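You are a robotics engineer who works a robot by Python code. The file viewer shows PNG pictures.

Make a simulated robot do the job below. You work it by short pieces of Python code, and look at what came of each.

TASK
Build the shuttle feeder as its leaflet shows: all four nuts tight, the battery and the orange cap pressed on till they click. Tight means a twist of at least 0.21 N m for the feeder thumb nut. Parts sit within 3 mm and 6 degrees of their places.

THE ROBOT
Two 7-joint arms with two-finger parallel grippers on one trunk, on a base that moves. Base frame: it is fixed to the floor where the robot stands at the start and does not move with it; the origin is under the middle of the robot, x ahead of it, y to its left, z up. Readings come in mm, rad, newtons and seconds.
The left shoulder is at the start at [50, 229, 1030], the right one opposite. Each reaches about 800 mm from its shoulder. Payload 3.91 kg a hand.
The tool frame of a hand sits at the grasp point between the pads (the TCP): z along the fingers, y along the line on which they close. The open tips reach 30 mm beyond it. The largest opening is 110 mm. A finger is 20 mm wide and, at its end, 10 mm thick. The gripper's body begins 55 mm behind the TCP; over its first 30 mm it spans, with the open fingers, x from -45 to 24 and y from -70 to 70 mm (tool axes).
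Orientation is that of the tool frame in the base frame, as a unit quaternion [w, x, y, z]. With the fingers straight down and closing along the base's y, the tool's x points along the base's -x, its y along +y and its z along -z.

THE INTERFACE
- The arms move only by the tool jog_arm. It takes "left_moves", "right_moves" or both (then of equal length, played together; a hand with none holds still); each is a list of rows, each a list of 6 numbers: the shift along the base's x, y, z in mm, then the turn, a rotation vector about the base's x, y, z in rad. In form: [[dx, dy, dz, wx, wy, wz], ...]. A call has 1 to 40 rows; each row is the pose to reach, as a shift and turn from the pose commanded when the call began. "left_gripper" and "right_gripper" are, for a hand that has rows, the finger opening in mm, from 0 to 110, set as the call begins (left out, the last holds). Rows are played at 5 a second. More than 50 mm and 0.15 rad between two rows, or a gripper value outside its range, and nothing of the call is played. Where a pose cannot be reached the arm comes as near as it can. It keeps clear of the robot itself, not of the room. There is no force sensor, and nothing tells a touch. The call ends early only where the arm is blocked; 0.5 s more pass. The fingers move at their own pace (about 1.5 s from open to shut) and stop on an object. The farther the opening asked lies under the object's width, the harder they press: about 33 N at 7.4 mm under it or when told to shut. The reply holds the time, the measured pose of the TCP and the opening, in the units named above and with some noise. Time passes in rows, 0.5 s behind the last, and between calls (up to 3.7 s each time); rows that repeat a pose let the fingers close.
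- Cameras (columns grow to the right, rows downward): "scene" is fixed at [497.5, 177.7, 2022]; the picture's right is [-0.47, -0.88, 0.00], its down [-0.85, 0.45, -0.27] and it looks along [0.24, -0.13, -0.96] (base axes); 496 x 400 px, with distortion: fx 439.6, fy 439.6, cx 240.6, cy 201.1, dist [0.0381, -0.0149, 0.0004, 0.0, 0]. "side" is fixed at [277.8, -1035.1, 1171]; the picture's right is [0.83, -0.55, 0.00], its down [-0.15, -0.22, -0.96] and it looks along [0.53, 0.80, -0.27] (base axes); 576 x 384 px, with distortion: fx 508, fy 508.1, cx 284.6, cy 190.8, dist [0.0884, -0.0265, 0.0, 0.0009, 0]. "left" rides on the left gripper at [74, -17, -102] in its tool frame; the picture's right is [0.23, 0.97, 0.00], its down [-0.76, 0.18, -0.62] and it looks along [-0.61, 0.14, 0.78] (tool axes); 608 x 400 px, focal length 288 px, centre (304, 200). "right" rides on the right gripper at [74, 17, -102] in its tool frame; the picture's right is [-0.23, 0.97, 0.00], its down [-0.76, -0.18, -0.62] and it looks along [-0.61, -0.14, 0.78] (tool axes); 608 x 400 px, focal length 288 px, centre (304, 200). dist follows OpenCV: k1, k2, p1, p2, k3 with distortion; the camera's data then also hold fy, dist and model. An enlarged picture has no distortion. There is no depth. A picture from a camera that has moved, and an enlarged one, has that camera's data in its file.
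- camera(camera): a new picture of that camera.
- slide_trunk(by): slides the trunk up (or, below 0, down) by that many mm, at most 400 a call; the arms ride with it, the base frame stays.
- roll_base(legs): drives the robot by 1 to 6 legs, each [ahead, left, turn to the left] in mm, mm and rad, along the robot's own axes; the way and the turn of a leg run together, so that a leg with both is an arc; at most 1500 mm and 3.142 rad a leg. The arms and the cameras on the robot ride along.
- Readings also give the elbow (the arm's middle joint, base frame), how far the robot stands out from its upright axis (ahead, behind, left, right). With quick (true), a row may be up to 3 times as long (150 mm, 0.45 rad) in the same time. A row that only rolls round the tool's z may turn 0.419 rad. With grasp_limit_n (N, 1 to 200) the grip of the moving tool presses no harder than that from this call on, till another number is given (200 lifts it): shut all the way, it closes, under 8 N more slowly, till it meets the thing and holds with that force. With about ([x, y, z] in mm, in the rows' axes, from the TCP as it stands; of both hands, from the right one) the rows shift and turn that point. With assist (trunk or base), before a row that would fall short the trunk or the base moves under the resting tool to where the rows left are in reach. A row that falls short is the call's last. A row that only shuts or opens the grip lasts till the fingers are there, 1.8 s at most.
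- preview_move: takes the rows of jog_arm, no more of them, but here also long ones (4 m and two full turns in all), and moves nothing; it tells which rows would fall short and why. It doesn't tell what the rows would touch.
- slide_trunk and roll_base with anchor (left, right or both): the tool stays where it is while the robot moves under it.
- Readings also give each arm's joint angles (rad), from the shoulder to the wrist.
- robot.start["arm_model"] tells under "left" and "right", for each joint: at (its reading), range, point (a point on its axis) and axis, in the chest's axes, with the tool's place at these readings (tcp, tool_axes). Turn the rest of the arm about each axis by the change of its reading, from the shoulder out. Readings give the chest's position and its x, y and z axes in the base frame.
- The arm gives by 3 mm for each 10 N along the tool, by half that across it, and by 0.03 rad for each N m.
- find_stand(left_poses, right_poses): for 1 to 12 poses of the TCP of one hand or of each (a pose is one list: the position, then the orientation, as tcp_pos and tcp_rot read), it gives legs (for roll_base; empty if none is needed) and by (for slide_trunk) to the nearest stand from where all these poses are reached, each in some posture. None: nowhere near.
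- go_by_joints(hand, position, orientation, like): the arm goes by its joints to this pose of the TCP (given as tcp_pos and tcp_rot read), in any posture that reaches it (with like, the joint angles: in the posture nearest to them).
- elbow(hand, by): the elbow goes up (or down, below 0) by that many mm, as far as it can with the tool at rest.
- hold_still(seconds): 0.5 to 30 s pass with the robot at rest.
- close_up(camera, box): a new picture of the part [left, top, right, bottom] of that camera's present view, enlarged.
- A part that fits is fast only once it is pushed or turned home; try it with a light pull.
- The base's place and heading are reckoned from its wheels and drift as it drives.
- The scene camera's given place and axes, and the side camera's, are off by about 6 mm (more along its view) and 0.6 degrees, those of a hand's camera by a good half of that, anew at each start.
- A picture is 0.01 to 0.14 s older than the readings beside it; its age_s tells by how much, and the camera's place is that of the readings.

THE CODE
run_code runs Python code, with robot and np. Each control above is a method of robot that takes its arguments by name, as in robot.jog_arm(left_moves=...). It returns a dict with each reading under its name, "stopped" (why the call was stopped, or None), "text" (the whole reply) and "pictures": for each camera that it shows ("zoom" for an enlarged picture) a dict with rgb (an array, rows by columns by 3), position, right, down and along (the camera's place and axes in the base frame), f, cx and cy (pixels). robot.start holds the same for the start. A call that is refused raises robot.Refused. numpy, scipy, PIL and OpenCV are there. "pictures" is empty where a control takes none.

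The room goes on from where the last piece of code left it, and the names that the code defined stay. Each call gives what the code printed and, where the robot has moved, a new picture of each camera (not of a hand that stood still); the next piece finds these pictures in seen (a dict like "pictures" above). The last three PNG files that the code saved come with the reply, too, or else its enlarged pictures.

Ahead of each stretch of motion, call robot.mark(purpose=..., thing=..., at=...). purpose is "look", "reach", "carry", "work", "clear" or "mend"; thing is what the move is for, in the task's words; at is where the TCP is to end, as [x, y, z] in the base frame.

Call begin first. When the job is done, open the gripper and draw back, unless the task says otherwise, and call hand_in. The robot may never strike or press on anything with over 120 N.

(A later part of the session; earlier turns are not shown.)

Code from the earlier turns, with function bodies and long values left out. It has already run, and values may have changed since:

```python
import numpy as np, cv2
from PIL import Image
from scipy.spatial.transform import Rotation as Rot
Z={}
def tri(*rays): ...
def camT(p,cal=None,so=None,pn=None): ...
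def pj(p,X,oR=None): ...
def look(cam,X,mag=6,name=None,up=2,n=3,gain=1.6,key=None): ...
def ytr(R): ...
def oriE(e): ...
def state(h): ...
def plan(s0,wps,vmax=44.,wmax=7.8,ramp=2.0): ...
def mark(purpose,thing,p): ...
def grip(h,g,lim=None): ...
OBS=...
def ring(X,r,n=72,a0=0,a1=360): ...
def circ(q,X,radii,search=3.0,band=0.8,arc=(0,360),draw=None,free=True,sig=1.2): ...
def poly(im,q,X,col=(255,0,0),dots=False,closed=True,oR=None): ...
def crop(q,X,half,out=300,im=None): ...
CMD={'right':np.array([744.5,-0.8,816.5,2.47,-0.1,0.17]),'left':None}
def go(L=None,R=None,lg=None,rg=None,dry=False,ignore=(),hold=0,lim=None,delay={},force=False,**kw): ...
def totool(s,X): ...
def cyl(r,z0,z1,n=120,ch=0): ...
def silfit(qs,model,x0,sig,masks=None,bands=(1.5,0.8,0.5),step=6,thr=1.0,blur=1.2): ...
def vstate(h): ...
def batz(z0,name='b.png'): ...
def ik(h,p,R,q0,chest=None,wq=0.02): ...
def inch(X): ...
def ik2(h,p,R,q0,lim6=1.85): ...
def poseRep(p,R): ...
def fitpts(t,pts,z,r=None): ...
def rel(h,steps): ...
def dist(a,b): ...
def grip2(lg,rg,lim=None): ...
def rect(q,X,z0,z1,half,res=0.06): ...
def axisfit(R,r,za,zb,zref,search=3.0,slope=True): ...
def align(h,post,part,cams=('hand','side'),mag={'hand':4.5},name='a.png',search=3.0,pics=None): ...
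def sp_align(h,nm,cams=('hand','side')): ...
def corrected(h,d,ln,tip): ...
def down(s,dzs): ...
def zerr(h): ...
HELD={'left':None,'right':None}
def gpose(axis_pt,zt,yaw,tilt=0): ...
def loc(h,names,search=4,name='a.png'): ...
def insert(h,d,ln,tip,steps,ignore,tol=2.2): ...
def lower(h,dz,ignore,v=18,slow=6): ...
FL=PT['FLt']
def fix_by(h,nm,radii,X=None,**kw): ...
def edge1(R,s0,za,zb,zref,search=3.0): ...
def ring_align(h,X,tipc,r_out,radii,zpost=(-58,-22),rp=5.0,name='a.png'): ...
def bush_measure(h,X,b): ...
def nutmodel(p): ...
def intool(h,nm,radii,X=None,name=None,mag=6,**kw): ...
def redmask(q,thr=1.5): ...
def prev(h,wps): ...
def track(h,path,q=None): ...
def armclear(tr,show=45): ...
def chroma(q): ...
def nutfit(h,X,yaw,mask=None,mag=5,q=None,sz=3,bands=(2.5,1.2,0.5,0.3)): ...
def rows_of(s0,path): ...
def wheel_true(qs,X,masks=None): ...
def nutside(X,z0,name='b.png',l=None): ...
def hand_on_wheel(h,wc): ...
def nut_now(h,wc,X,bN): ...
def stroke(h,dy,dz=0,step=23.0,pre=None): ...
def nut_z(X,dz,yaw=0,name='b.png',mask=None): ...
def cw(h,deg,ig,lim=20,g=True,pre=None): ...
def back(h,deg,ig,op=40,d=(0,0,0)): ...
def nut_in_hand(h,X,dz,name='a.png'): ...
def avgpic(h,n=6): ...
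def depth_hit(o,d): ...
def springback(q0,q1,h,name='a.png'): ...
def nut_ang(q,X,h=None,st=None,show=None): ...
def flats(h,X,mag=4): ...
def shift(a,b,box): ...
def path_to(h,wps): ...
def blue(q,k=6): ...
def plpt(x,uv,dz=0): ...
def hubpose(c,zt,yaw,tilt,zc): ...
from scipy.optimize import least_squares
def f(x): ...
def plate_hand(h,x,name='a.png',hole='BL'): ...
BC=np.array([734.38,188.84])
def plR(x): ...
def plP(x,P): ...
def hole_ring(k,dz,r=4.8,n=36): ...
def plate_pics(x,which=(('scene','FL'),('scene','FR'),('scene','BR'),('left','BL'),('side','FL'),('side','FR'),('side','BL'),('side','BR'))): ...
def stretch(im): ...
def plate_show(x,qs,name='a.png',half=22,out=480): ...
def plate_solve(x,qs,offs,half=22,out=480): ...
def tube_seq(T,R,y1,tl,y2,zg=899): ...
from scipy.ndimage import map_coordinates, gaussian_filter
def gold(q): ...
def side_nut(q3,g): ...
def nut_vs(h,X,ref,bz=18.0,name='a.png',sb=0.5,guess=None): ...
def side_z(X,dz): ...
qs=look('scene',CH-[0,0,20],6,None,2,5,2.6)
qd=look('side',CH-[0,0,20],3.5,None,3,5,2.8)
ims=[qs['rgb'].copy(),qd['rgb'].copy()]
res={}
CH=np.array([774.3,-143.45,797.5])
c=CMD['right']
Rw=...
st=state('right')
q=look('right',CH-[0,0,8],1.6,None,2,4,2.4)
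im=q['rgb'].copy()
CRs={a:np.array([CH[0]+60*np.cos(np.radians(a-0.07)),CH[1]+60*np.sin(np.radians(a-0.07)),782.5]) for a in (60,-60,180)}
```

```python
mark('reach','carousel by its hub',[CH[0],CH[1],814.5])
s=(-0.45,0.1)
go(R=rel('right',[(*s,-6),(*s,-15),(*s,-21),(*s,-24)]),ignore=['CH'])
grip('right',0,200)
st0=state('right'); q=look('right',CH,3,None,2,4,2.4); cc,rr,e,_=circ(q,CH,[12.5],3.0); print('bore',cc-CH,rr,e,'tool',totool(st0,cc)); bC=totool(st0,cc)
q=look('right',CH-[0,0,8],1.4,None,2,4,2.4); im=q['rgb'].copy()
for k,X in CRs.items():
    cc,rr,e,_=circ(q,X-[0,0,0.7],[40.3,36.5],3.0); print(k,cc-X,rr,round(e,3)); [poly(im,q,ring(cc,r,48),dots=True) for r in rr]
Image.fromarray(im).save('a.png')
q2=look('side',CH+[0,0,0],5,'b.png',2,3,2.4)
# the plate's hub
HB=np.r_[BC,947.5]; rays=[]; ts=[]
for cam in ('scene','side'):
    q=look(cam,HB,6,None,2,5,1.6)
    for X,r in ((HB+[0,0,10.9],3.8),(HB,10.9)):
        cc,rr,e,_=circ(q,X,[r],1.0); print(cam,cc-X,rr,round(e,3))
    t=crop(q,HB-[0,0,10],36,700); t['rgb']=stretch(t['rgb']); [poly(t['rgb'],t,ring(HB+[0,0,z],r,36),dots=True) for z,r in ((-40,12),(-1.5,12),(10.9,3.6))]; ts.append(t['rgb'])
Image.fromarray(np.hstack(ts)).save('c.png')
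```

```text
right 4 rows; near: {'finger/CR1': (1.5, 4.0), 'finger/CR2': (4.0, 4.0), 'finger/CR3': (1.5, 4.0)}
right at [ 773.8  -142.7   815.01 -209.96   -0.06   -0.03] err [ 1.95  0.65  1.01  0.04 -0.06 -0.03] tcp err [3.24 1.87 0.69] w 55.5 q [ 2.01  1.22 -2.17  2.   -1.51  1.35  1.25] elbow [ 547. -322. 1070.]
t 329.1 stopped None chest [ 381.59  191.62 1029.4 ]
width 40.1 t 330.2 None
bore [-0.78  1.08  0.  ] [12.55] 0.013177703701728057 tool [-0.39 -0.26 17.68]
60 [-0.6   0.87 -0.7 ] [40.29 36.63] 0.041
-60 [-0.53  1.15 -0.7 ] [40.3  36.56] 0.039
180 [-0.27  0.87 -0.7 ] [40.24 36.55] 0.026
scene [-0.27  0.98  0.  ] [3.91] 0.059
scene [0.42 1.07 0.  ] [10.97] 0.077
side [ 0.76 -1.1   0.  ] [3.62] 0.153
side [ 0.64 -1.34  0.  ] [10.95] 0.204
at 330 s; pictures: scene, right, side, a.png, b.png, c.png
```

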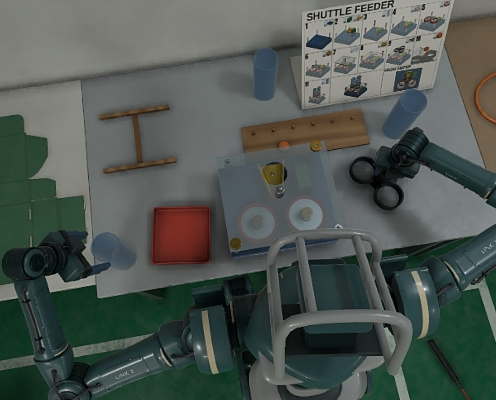

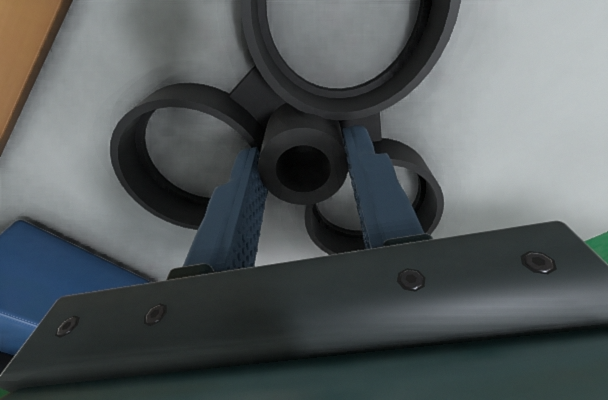

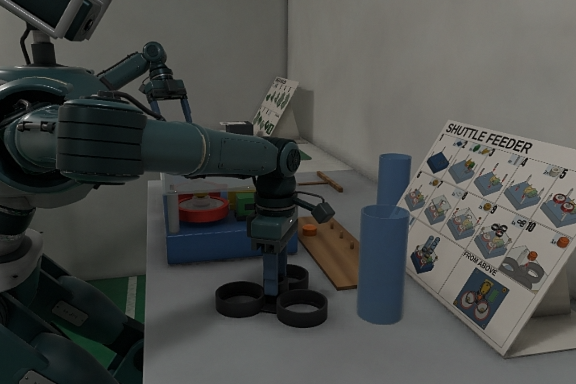

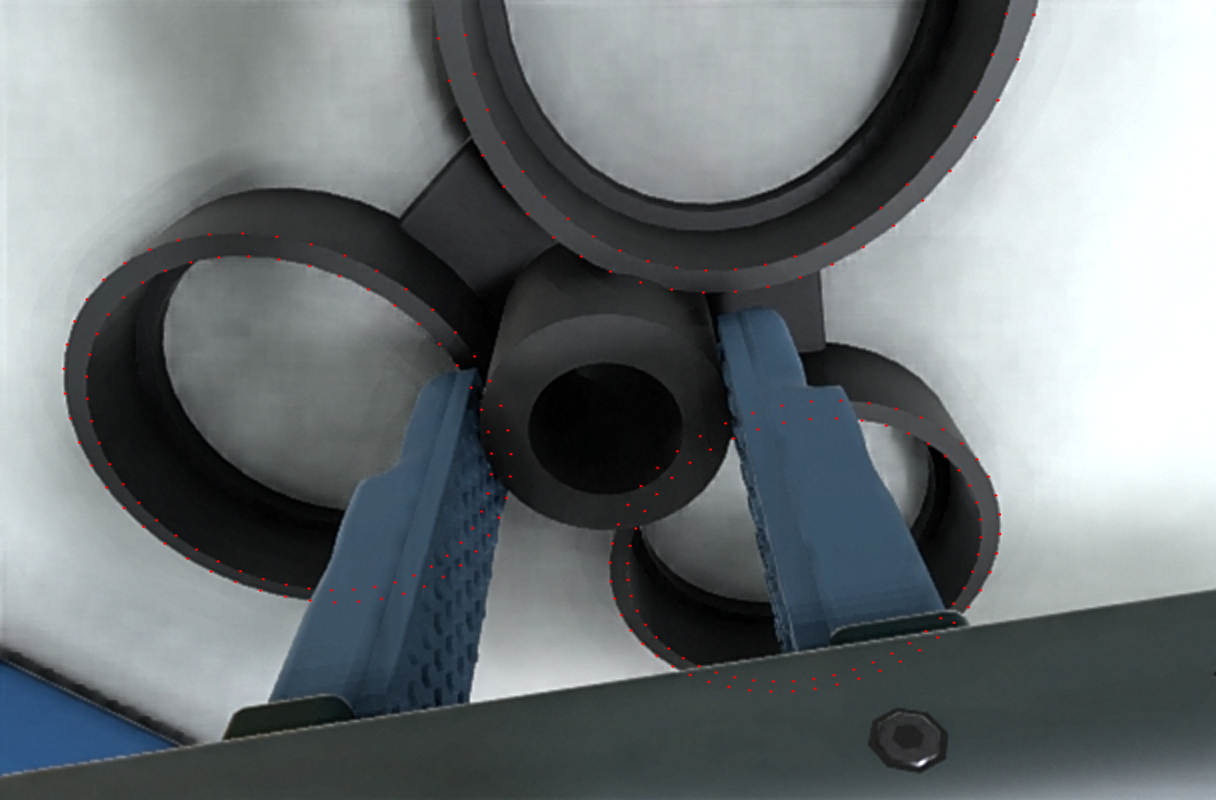

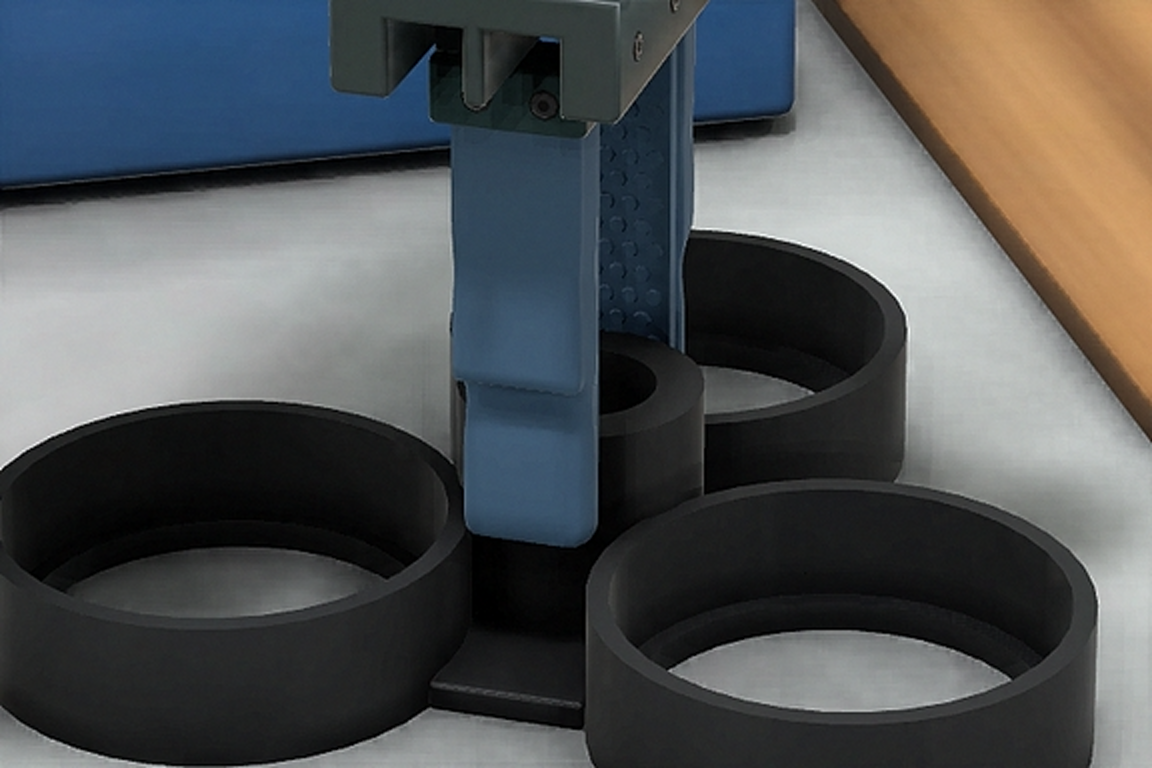

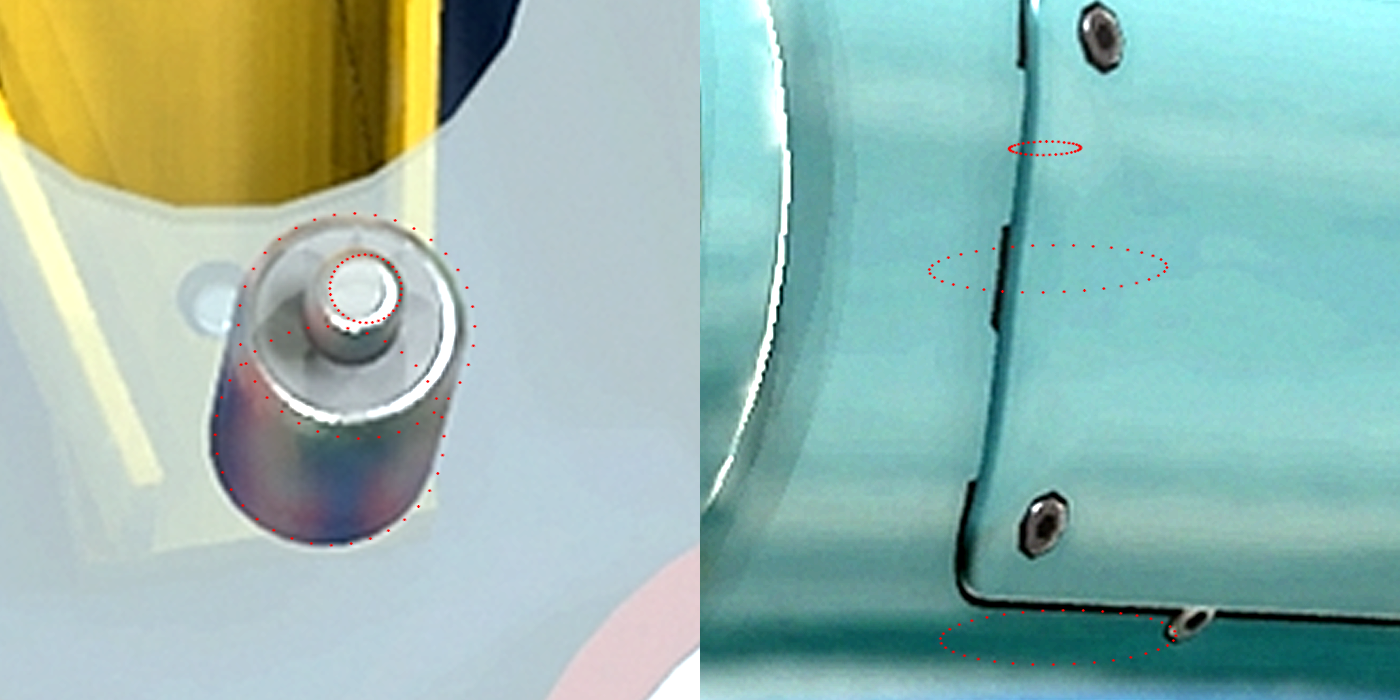

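```python
q=look('scene',HB,6,None,2,6,1.6)
x,e,ims=silfit([q],cyl(12,0,38.8),[BC[0],BC[1]+0.6,907.5,0,0,0],[2,2,0,0,0,0],bands=(1.0,0.5)); print(x[:3]-np.r_[BC,0],e); HB=np.r_[x[:2],947.5]
Image.fromarray(ims[0]).save('a.png')
pts=np.vstack([ring(np.array([*X[:2],z]),40.4,24) for X in CRs.values() for z in (757.5,782)]+[ring(np.array([*CH[:2],757.5]),r,12) for r in (13,25)])+[-0.5,1.0,0]
HELD['right']=np.array([totool(st0,p) for p in pts])
for k in ('CH','CR1','CR2','CR3'): OBS.pop(k,None)
c=CMD['right']; Gc=np.array([HB[0]-2,HB[1],1009.5])
Rw=[(c[:3]+[0,0,120],-205,0,0,dict(r=40,v=36)),([762,-95,1030],-190,0,0,dict(r=70)),(Gc+[1,-8,22],-152,0,0,dict(r=12,v=36)),(Gc,-150,0,0,dict(v=10))]
go(R=Rw,dry=True,ignore=['table'])
```

```text
[ -0.01   0.72 907.5 ] [(68, 0.088)]
right 17 rows; near: {'held/hub': (4.3, 17.0), 'held/pin': (5.5, 15.8)}
at 330 s; pictures: scene, side, a.png
```

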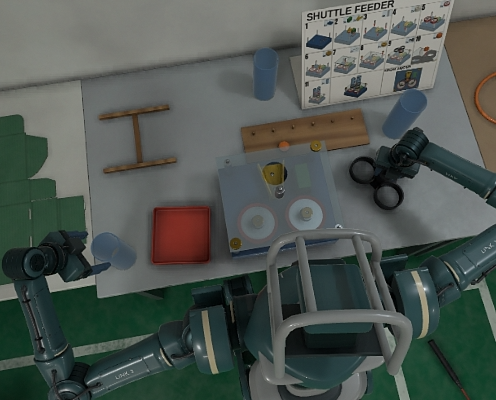

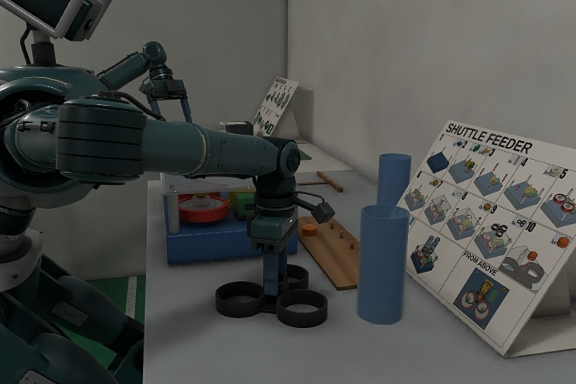

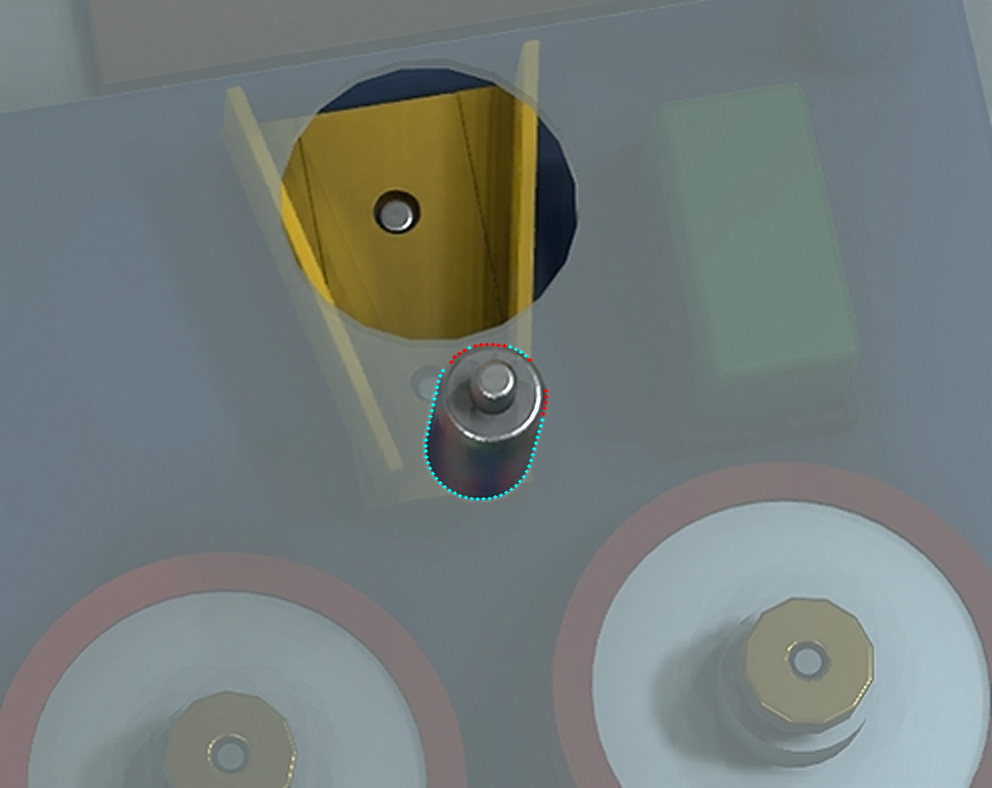

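```python
mark('carry','carousel onto the plate post',Gc)
go(R=Rw,ignore=['table'])
qs=look('scene',HB+[0,0,20],4.5,'a.png',2,5,2.2); qd=look('side',HB+[0,0,10],5,'b.png',2,4,2.2)
q=look('right',HB,1.2,'c.png',2,3,2.0)
```

```text
right 17 rows; near: {'held/hub': (4.3, 17.0), 'held/pin': (5.5, 15.8)}
right at [ 733.87  189.27 1009.51 -150.03    0.04    0.1 ] err [ 1.5  -0.29  0.01 -0.03  0.04  0.1 ] tcp err [-0.28  0.92  0.48] w 40.1 q [ 2.18  0.28 -1.69  1.77 -0.98  1.53  0.92] elbow [ 684. -104. 1204.]
t 334.1 stopped None chest [ 382.82  192.35 1029.6 ]
at 334 s; pictures: scene, right, side, a.png, b.png, c.png
```

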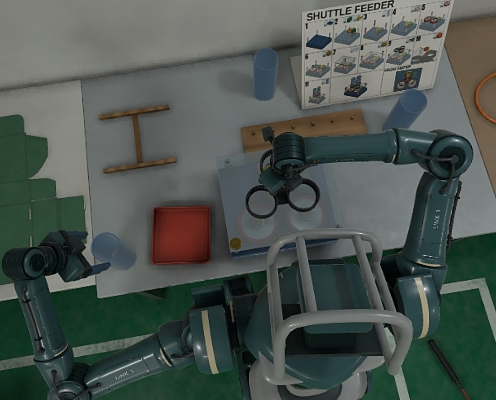

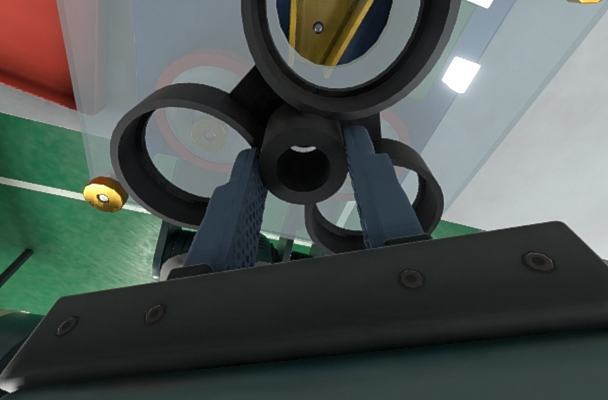

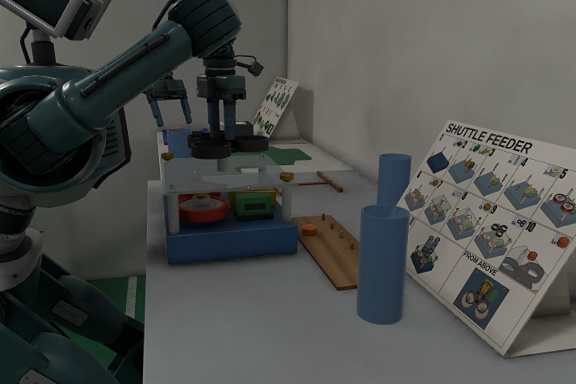

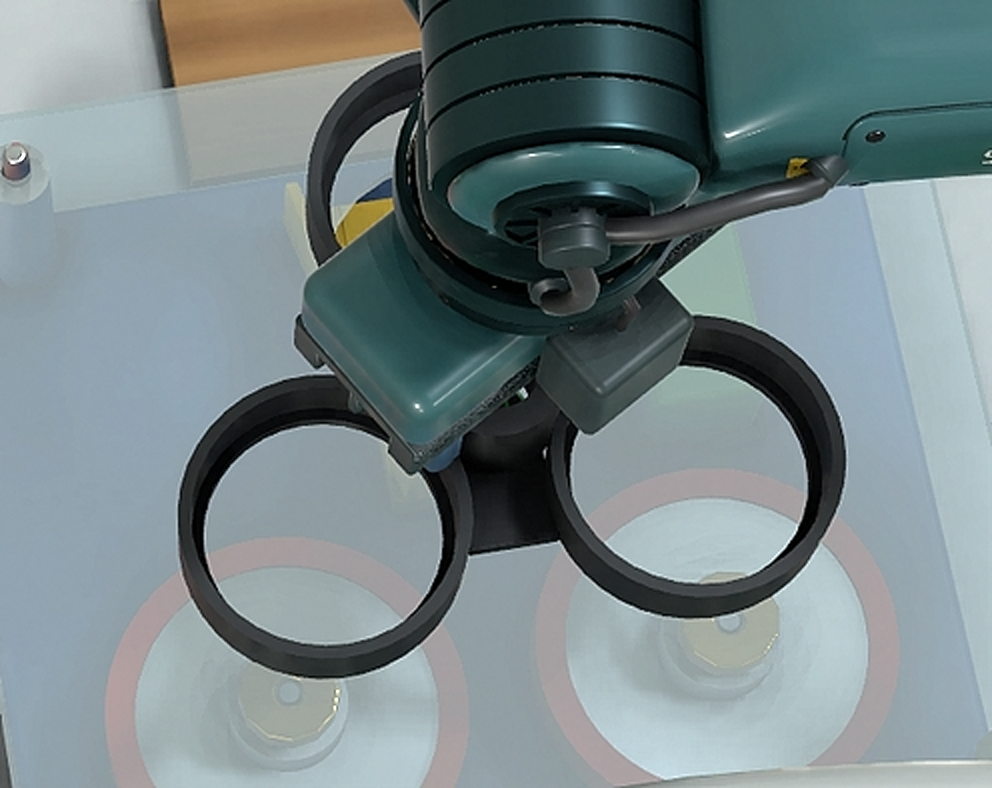

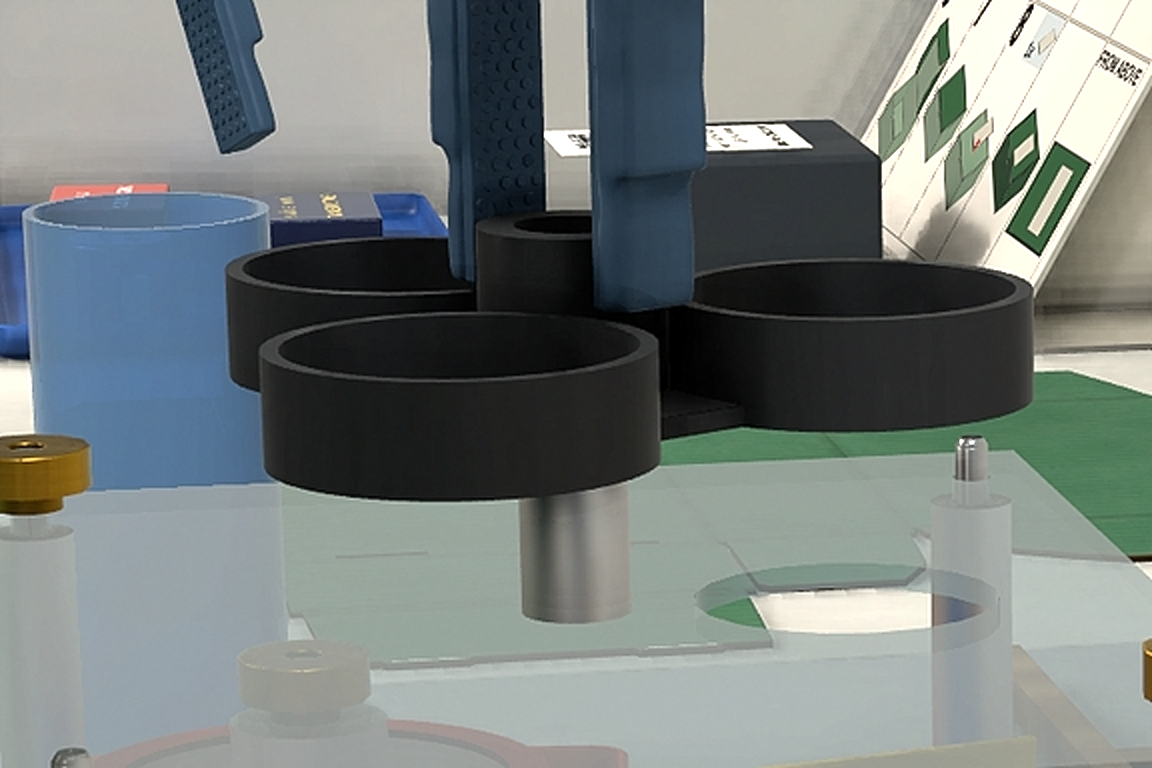

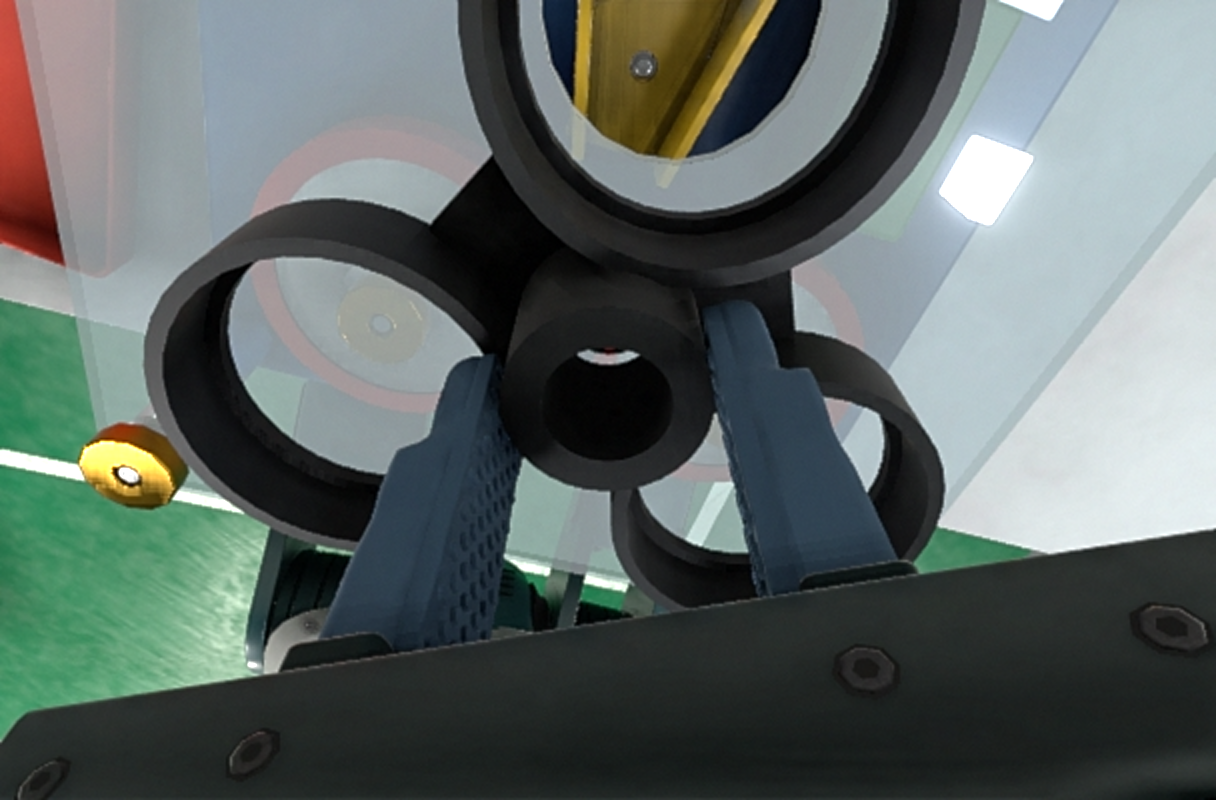

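```python
from scipy.spatial import ConvexHull
def hullfit(qs,parts,x0,sig,score=None,thr=3.0,bands=(2.0,0.8,0.4),step=7,name='a.png',masks=None):
    """parts: list of convex point sets in the body frame; score(q) is high outside, low inside"""
    x=np.array(x0,float); sig=np.array(sig,float); fr=sig>0
    Gs=[gaussian_filter(score(q) if score else np.sqrt(q['rgb'].astype(float).mean(2))*16,1.2) for q in qs]
    for band in bands:
        S=[]
        for iq,(q,G) in enumerate(zip(qs,Gs)):
            o=camT(q)[0]; mm=q['f']/np.linalg.norm(x[:3]-o)*(G.shape[1]/q['rgb'].shape[1]); 
            sc=np.linalg.norm(pj(q,x[:3]+np.cross(x[:3]-o,[0,0,1.])/np.linalg.norm(np.cross(x[:3]-o,[0,0,1.])))-pj(q,x[:3]))
            for P in parts:
                uv=pj(q,plP(x,P)); H=ConvexHull(uv).vertices; A=[];B=[];N=[]; acc=0
                for i,j in zip(H,np.roll(H,-1)):
                    d=uv[j]-uv[i]; L=np.linalg.norm(d); n=np.array([d[1],-d[0]])/L
                    while acc<L:
                        f=acc/L; A.append(P[i]+(P[j]-P[i])*f); N.append(n); acc+=step
                    acc-=L
                A=np.array(A); N=np.array(N); U=pj(q,plP(x,A)); s=np.arange(-band*sc,band*sc+.01,0.25)
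                W=U[:,None]+s[None,:,None]*N[:,None]; ok=(W[...,0].min(1)>2)&(W[...,1].min(1)>2)&(W[...,0].max(1)<G.shape[1]-3)&(W[...,1].max(1)<G.shape[0]-3)
                p=map_coordinates(G,[W[...,1],W[...,0]],order=1,mode='nearest'); g=np.gradient(p,axis=1)*4; k=g.argmax(1); gm=g.max(1); ok&=(gm>thr)&(k>0)&(k<len(s)-1)
                if masks and masks[iq] is not None: ok&=masks[iq](U)
                E=U+s[k][:,None]*N; S.append((iq,A[ok],N[ok],E[ok],sc))
        def f(y):
            z=x.copy(); z[fr]=y
            return np.concatenate([((pj(qs[iq],plP(z,A))-E)*N).sum(1)/sc/0.1 for iq,A,N,E,sc in S if len(A)]+[(y-np.array(x0)[fr])/sig[fr]*3])
        r=least_squares(f,x[fr],loss='cauchy',f_scale=1.5); x[fr]=r.x
    ims=[]
    for iq,q in enumerate(qs):
        im=q['rgb'].copy(); ee=[]
        for jq,A,N,E,sc in S:
            if jq!=iq or not len(A): continue
            e=((pj(q,plP(x,A))-E)*N).sum(1)/sc; ee+=list(e)
            for u,v in zip(pj(q,plP(x,A)),e): cv2.circle(im,tuple(int(round(t)) for t in u),2,(0,255,255) if abs(v)<0.3 else (255,0,0),-1)
        ee=np.array(ee); print('  n',len(ee),'median',np.median(ee).round(2) if len(ee) else None,'mad',np.median(abs(ee)).round(3) if len(ee) else None); ims.append(cv2.resize(im,(1000,int(im.shape[0]*1000/im.shape[1]))))
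    Image.fromarray(np.vstack(ims)).save(name); return x
def cylP(r,z0,z1,c=(0,0),n=120):
    a=np.linspace(0,2*np.pi,n,endpoint=False); return np.vstack([np.c_[c[0]+r*np.cos(a),c[1]+r*np.sin(a),np.full(n,z)] for z in (z0,z1)])
CAR=[cylP(40.3,0,24.2,(60*np.cos(a),60*np.sin(a))) for a in np.radians([0,120,-120])]
def car_fit(z,x0=None):
    qs=look('scene',HB+[0,0,z-940],4.5,None,2,5,1.8); qd=look('side',HB+[0,0,z-940],5,None,2,4,1.8)
    x=hullfit([qs,qd],CAR,[HB[0],HB[1],z,0,0,0] if x0 is None else x0,[3,3,3,3,2,2],thr=8); print('carousel',x-np.r_[HB[:2],0,0,0,0]); return x
xc=car_fit(951.5)
q=look('side',HB-[0,0,25],6,None,2,4,1.6); Rr=rect(q,HB,910,930,18); print(axisfit(Rr,12,912,928,920,slope=False))
```

```text
n 236 median -0.04 mad 0.087
  n 170 median 0.02 mad 0.083
carousel [  1.27   0.95 951.95  -0.18  -0.12  -0.52]
(np.float64(-0.2852842411126627), np.float64(-0.0001499207408651477), np.float64(11.762239644025556), 0.025213485098735333, array([[927.96,  -1.  , -12.11,   7.24],
       [927.96,   1.  ,  11.35,   1.23],
       [927.6 ,  -1.  , -12.12,   6.9 ],
       [927.6 ,   1.  ,  11.35,   1.28],
       [927.24,  -1.  , -12.1 ,   6.48],
       [927.24,   1.  ,  11.37,   1.35],
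       [926.88,  -1.  , -12.07,   6.25],
       [926.88,   1.  ,  11.39,   1.41],
       [926.52,  -1.  , -12.05,   6.19],
       [926.52,   1.  ,  11.41,   1.42],
       [926.16,  -1.  , -12.05,   6.24],
       [926.16,   1.  ,  11.44,   1.37],
       [925.8 ,  -1.  , -12.05,   6.37],
       [925.8 ,   1.  ,  11.49,   1.32],
       [925.44,  -1.  , -12.04,   6.52],
       [925.44,   1.  ,  11.51,   1.34],
       [925.08,  -1.  , -12.04,   6.59],
       [925.08,   1.  ,  11.52,   1.37],
       [924.72,  -1.  , -12.03,   6.56],
       [924.72,   1.  ,  11.53,   1.34],
       [924.36,  -1.  , -12.03,   6.6 ],
       [924.36,   1.  ,  11.54,   1.26],
       [924.  ,  -1.  , -12.03,   6.73],
       [924.  ,   1.  ,  11.54,   1.2 ],
       [923.64,  -1.  , -12.03,   6.84],
       [923.64,   1.  ,  11.52,   1.17],
       [923.28,  -1.  , -12.04,   6.86],
       [923.28,   1.  ,  11.49,   1.14],
       [922.92,  -1.  , -12.05,   6.84],
       [922.92,   1.  ,  11.42,   1.05],
       [922.56,  -1.  , -12.06,   6.94],
       [922.56,   1.  ,  11.33,   0.99],
       [922.2 ,  -1.  , -12.06,   7.16],
       [922.2 ,   1.  ,  11.3 ,   0.97],
       [921.84,  -1.  , -12.07,   7.36],
       [921.84,   1.  ,  11.3 ,   0.98],
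       [921.48,  -1.  , -12.07,   7.4 ],
       [921.48,   1.  ,  11.36,   0.98],
       [921.12,  -1.  , -12.07,   7.27],
       [921.12,   1.  ,  11.42,   1.03],
       [920.76,  -1.  , -12.08,   7.09],
       [920.76,   1.  ,  11.45,   1.1 ],
       [920.4 ,  -1.  , -12.08,   6.92],
       [920.4 ,   1.  ,  11.43,   1.16],
       [920.04,  -1.  , -12.09,   6.7 ],
       [920.04,   1.  ,  11.4 ,   1.28],
       [919.68,  -1.  , -12.08,   6.39],
       [919.68,   1.  ,  11.38,   1.37],
       [919.32,  -1.  , -12.08,   6.13],
       [919.32,   1.  ,  11.36,   1.4 ],
       [918.96,  -1.  , -12.07,   6.  ],
       [918.96,   1.  ,  11.36,   1.35],
       [918.6 ,  -1.  , -12.08,   5.92],
       [918.6 ,   1.  ,  11.37,   1.22],
       [918.24,  -1.  , -12.08,   5.85],
       [918.24,   1.  ,  11.41,   1.1 ],
       [917.88,  -1.  , -12.08,   5.83],
       [917.88,   1.  ,  11.69,   1.08],
       [917.52,  -1.  , -12.07,   5.86],
       [917.52,   1.  ,  11.7 ,   1.14],
       [917.16,  -1.  , -12.05,   5.87],
       [917.16,   1.  ,  11.7 ,   1.14],
       [916.8 ,  -1.  , -12.04,   5.83],
       [916.8 ,   1.  ,  11.68,   1.13],
       [916.44,  -1.  , -12.02,   5.88],
       [916.44,   1.  ,  11.54,   1.22],
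       [916.08,  -1.  , -12.  ,   6.06],
       [916.08,   1.  ,  11.57,   1.39],
       [915.72,  -1.  , -11.99,   6.28],
       [915.72,   1.  ,  11.58,   1.49],
       [915.36,  -1.  , -11.99,   6.46],
       [915.36,   1.  ,  11.58,   1.5 ],
       [915.  ,  -1.  , -12.  ,   6.69],
       [915.  ,   1.  ,  11.57,   1.47],
       [914.64,  -1.  , -11.99,   7.07],
       [914.64,   1.  ,  11.49,   1.48],
       [914.28,  -1.  , -11.99,   7.46],
       [914.28,   1.  ,  11.47,   1.53],
       [913.92,  -1.  , -11.99,   7.68],
       [913.92,   1.  ,  11.47,   1.55],
       [913.56,  -1.  , -12.  ,   7.75],
       [913.56,   1.  ,  11.47,   1.53],
       [913.2 ,  -1.  , -12.02,   7.78],
       [913.2 ,   1.  ,  11.49,   1.49],
       [912.84,  -1.  , -12.03,   7.87],
       [912.84,   1.  ,  11.55,   1.48],
       [912.48,  -1.  , -12.03,   8.09],
       [912.48,   1.  ,  11.59,   1.47],
       [912.12,  -1.  , -12.04,   8.35],
       [912.12,   1.  ,  11.62,   1.4 ]]))
at 334 s; pictures: a.png
```

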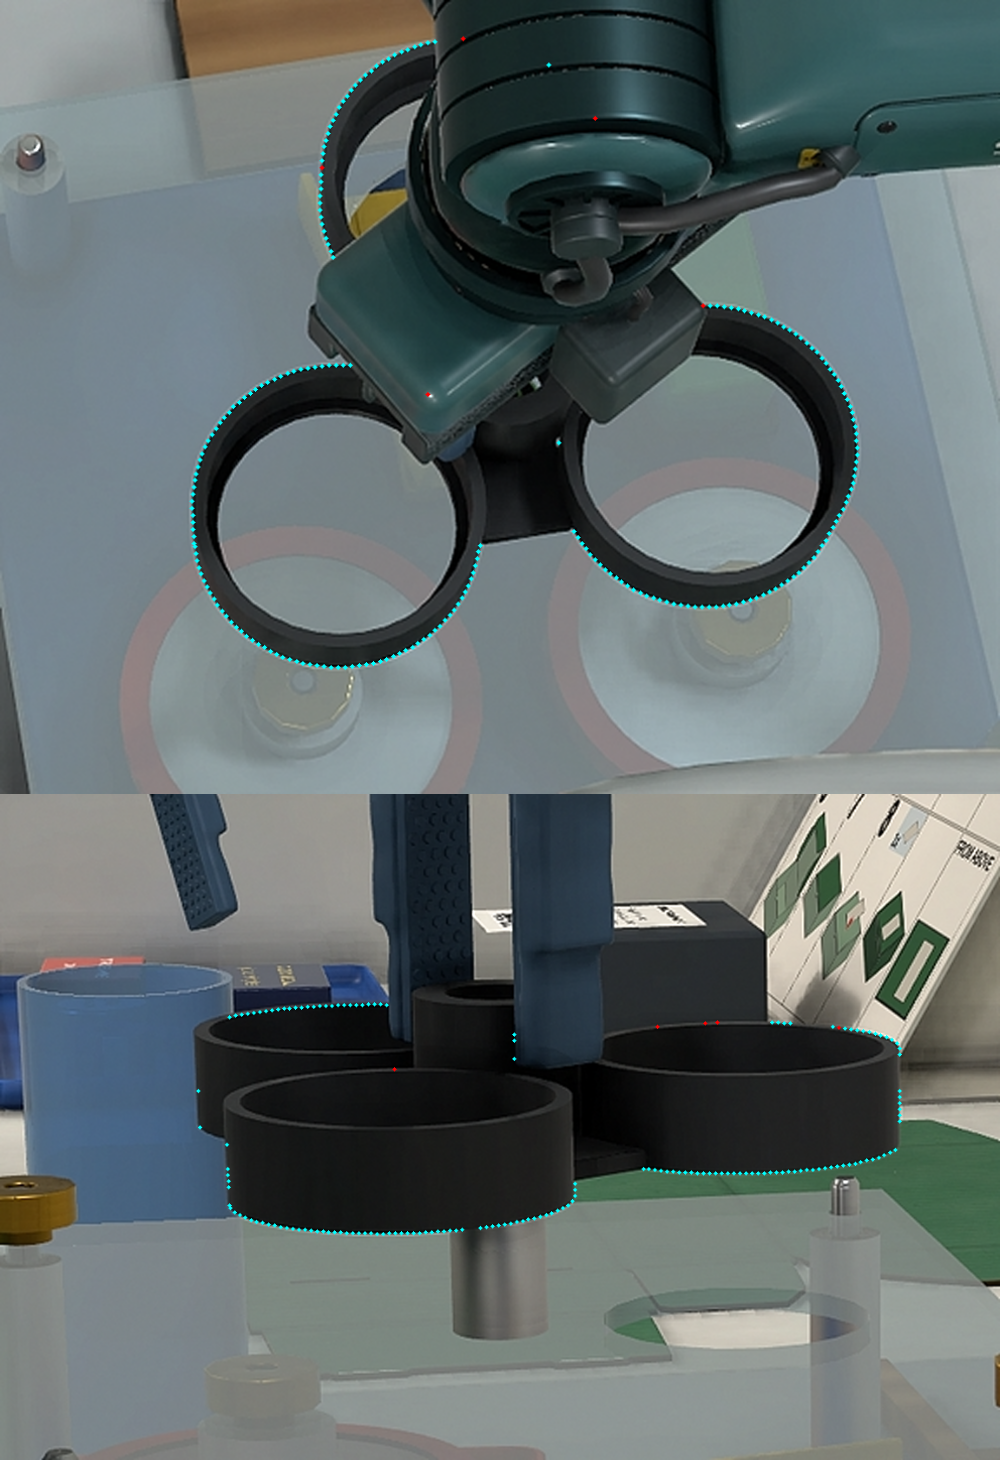

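```python
def retarget(h,x,xt,k=1.0):
    """commanded pose that takes the held body from pose x to pose xt"""
    dR=Rot.from_rotvec(Rot.from_matrix(plR(xt)@plR(x).T).as_rotvec()*k).as_matrix(); s=CMD[h]; b=state(h)[:3]-x[:3]
    e=ytr(dR@oriE(s[3:])); e[0]+=360*np.round((s[3]-e[0])/360); return np.r_[s[:3]+dR@b-b+xt[:3]-x[:3],e]
def blend(h,s1,dzs,f0=0.7):
    """rows that reach s1's x, y and turn early, while z goes by dzs (from the present command)"""
    s0=CMD[h]; P=[]
    for i,dz in enumerate(dzs):
        p=s0+(s1-s0)*(f0 if i==0 else 1); p[2]=s0[2]+dz; P.append(p)
    return np.array(P)
IGC=['hub','pin','plate']
s1=retarget('right',xc,np.r_[HB[:2],xc[2],-0.06,0,0]); print(s1-CMD['right'])
go(R=blend('right',s1,[-1,-3.2]),ignore=IGC)
xc=car_fit(948.7)
```

```text
[-1.14 -1.48 -0.01  0.12 -0.16 -0.51]
right 2 rows; near: {}
right at [ 733.21  189.08 1007.39 -150.     -0.22   -0.29] err [ 1.99  0.99  1.09 -0.12 -0.06  0.22] tcp err [1.65 1.61 0.68] w 40.1 q [ 2.18  0.29 -1.69  1.78 -0.99  1.51  0.92] elbow [ 684. -107. 1200.]
t 334.7 stopped None chest [ 382.98  192.51 1029.6 ]
  n 234 median -0.03 mad 0.082
  n 170 median 0.03 mad 0.083
carousel [  0.49   0.55 949.27  -0.2   -0.17  -0.06]
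at 335 s; pictures: scene, side, a.png
```

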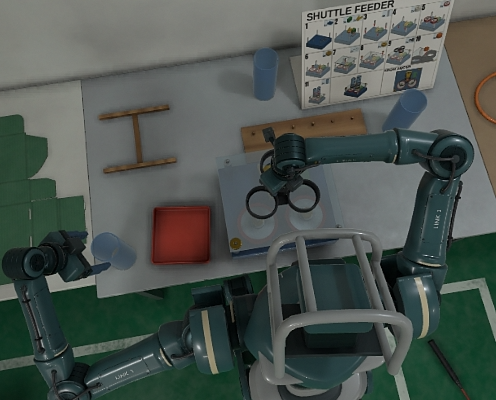

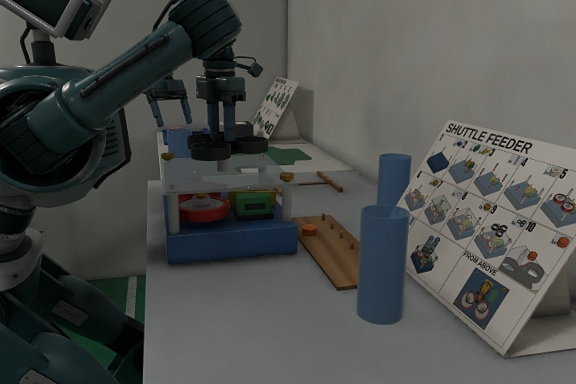

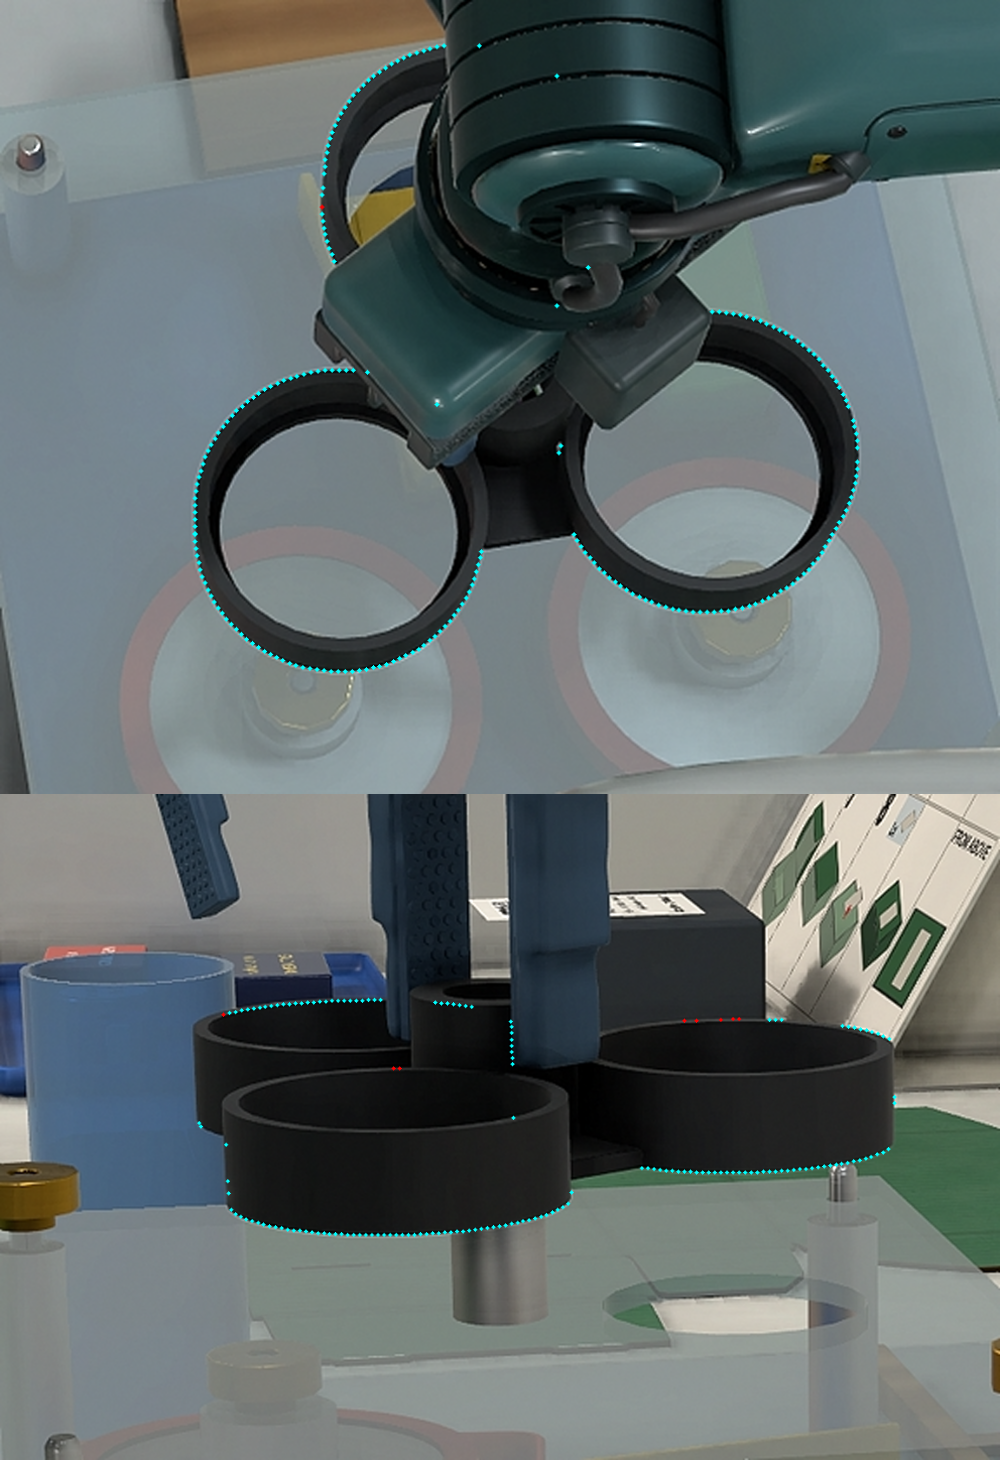

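```python
e0=zerr('right'); s=(-0.45,-0.5)
go(R=rel('right',[(*s,-0.3),(*s,-1.5),(*s,-4),(*s,-6.2)]),ignore=IGC); print('held up',zerr('right')-e0)
xc=car_fit(943.0)
```

```text
right 4 rows; near: {}
right at [ 731.87  188.73 1000.99 -150.04   -0.22   -0.26] err [ 1.09  1.14  0.89 -0.16 -0.06  0.25] tcp err [1.41 1.67 0.78] w 40.1 q [ 2.17  0.29 -1.7   1.8  -1.    1.5   0.93] elbow [ 683. -106. 1200.]
t 335.9 stopped None chest [ 382.88  192.48 1029.6 ]
held up -0.05441604527140953
  n 236 median -0.03 mad 0.054
  n 182 median 0.03 mad 0.086
carousel [ -0.09   0.26 942.64  -0.17  -0.09   0.19]
at 336 s; pictures: scene, right, side, a.png
```

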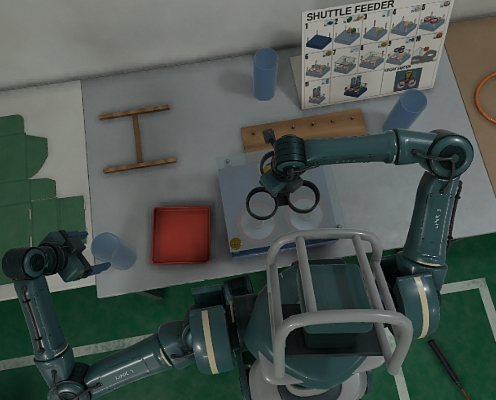

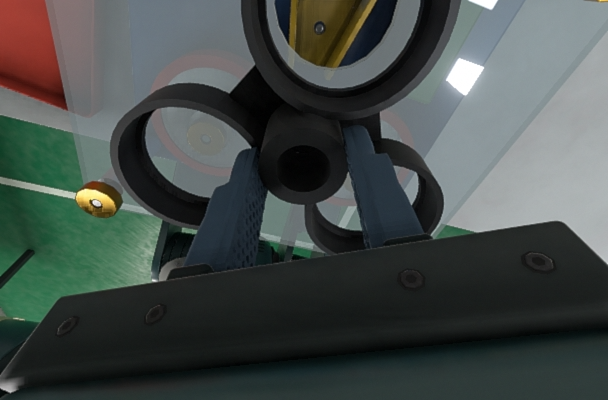

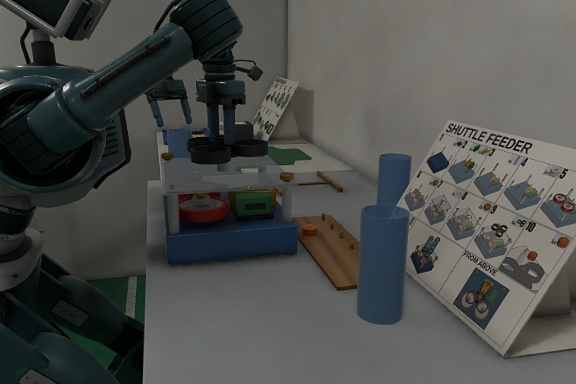

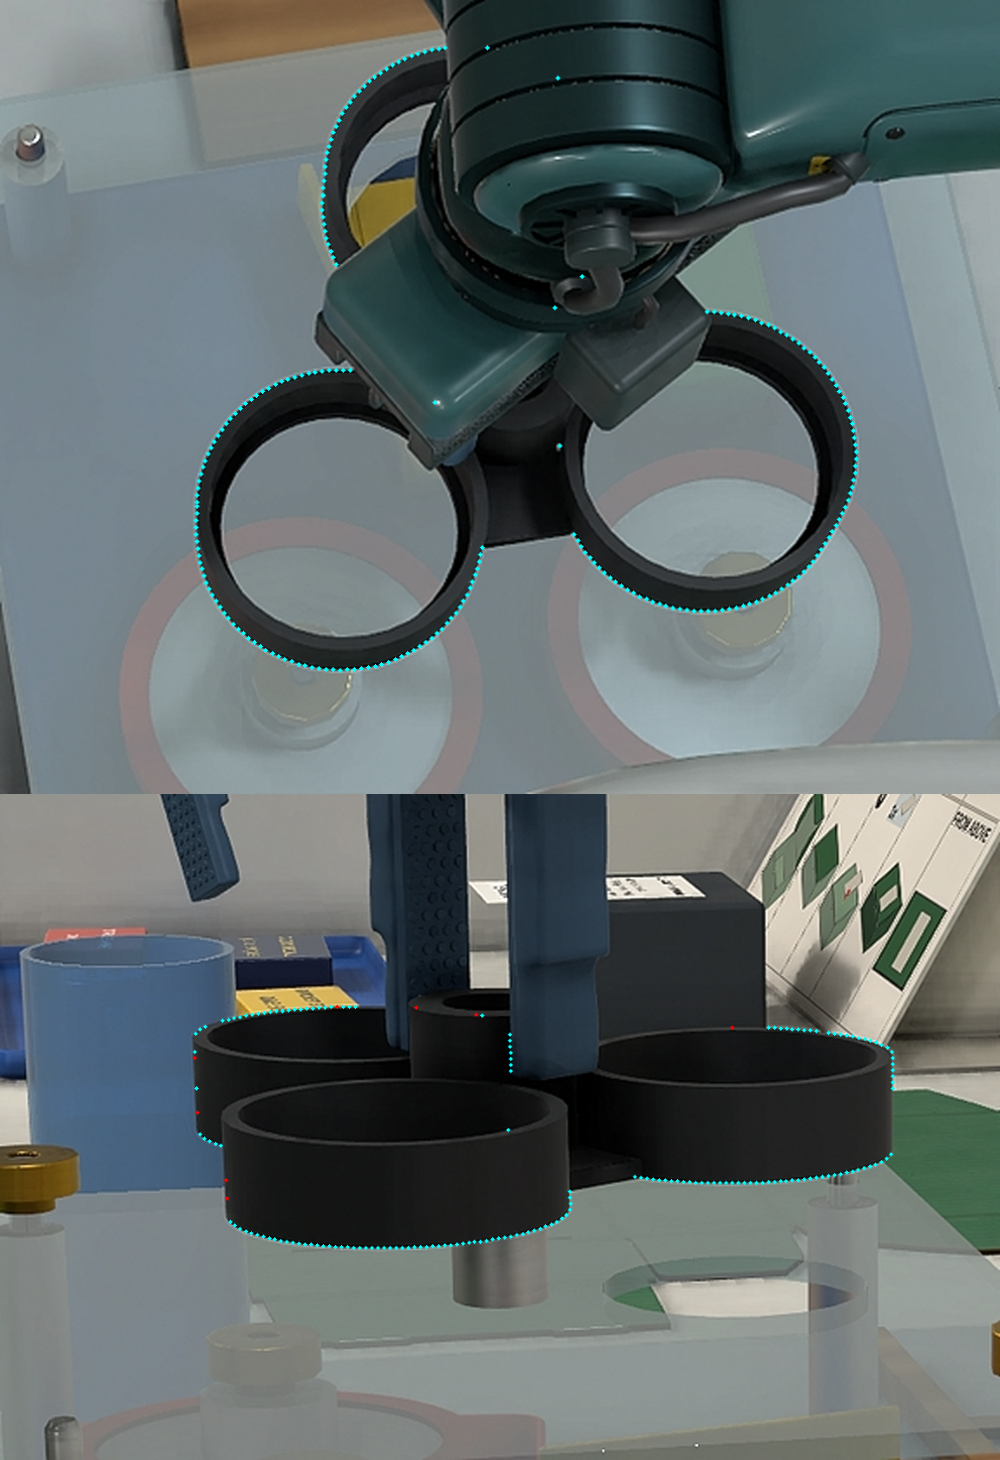

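```python
s=(0.05,-0.15)
go(R=rel('right',[(*s,-4,0.05),(*s,-12,0.1),(*s,-21,0.1),(*s,-29,0.1),(*s,-33.5,0.1),(*s,-35.5,0.1)]),ignore=IGC); print('held up',zerr('right')-e0)
xc=car_fit(907.5)
CAP=np.array([916,129.7,765.5])
q=look('side',CAP+[0,0,10],6,None,2,5,1.8); t=crop(q,CAP+[0,0,10],25,900)
for dz in range(0,26,5): poly(t['rgb'],t,[CAP+[0,0,dz]],(0,255,0),dots=True)
poly(t['rgb'],t,ring(CAP,16,36),dots=True); Image.fromarray(t['rgb']).save('b.png')
Image.fromarray(Z['r_cap0']['rgb']).save('c.png')
```

```text
right 6 rows; near: {}
right at [ 732.39  187.14  966.09 -149.61   -0.22   -0.25] err [ 1.56 -0.3   1.49  0.17 -0.06  0.26] tcp err [1.42 1.95 0.78] w 40.1 q [ 2.13  0.29 -1.75  1.85 -1.05  1.42  0.94] elbow [ 690. -105. 1187.]
t 337.4 stopped None chest [ 382.88  192.48 1029.4 ]
held up 0.24635218318417174
  n 224 median -0.04 mad 0.064
  n 192 median 0.03 mad 0.093
carousel [ -0.05  -0.46 907.52   0.31  -0.18  -0.07]
at 337 s; pictures: scene, right, side, a.png, b.png, c.png
```

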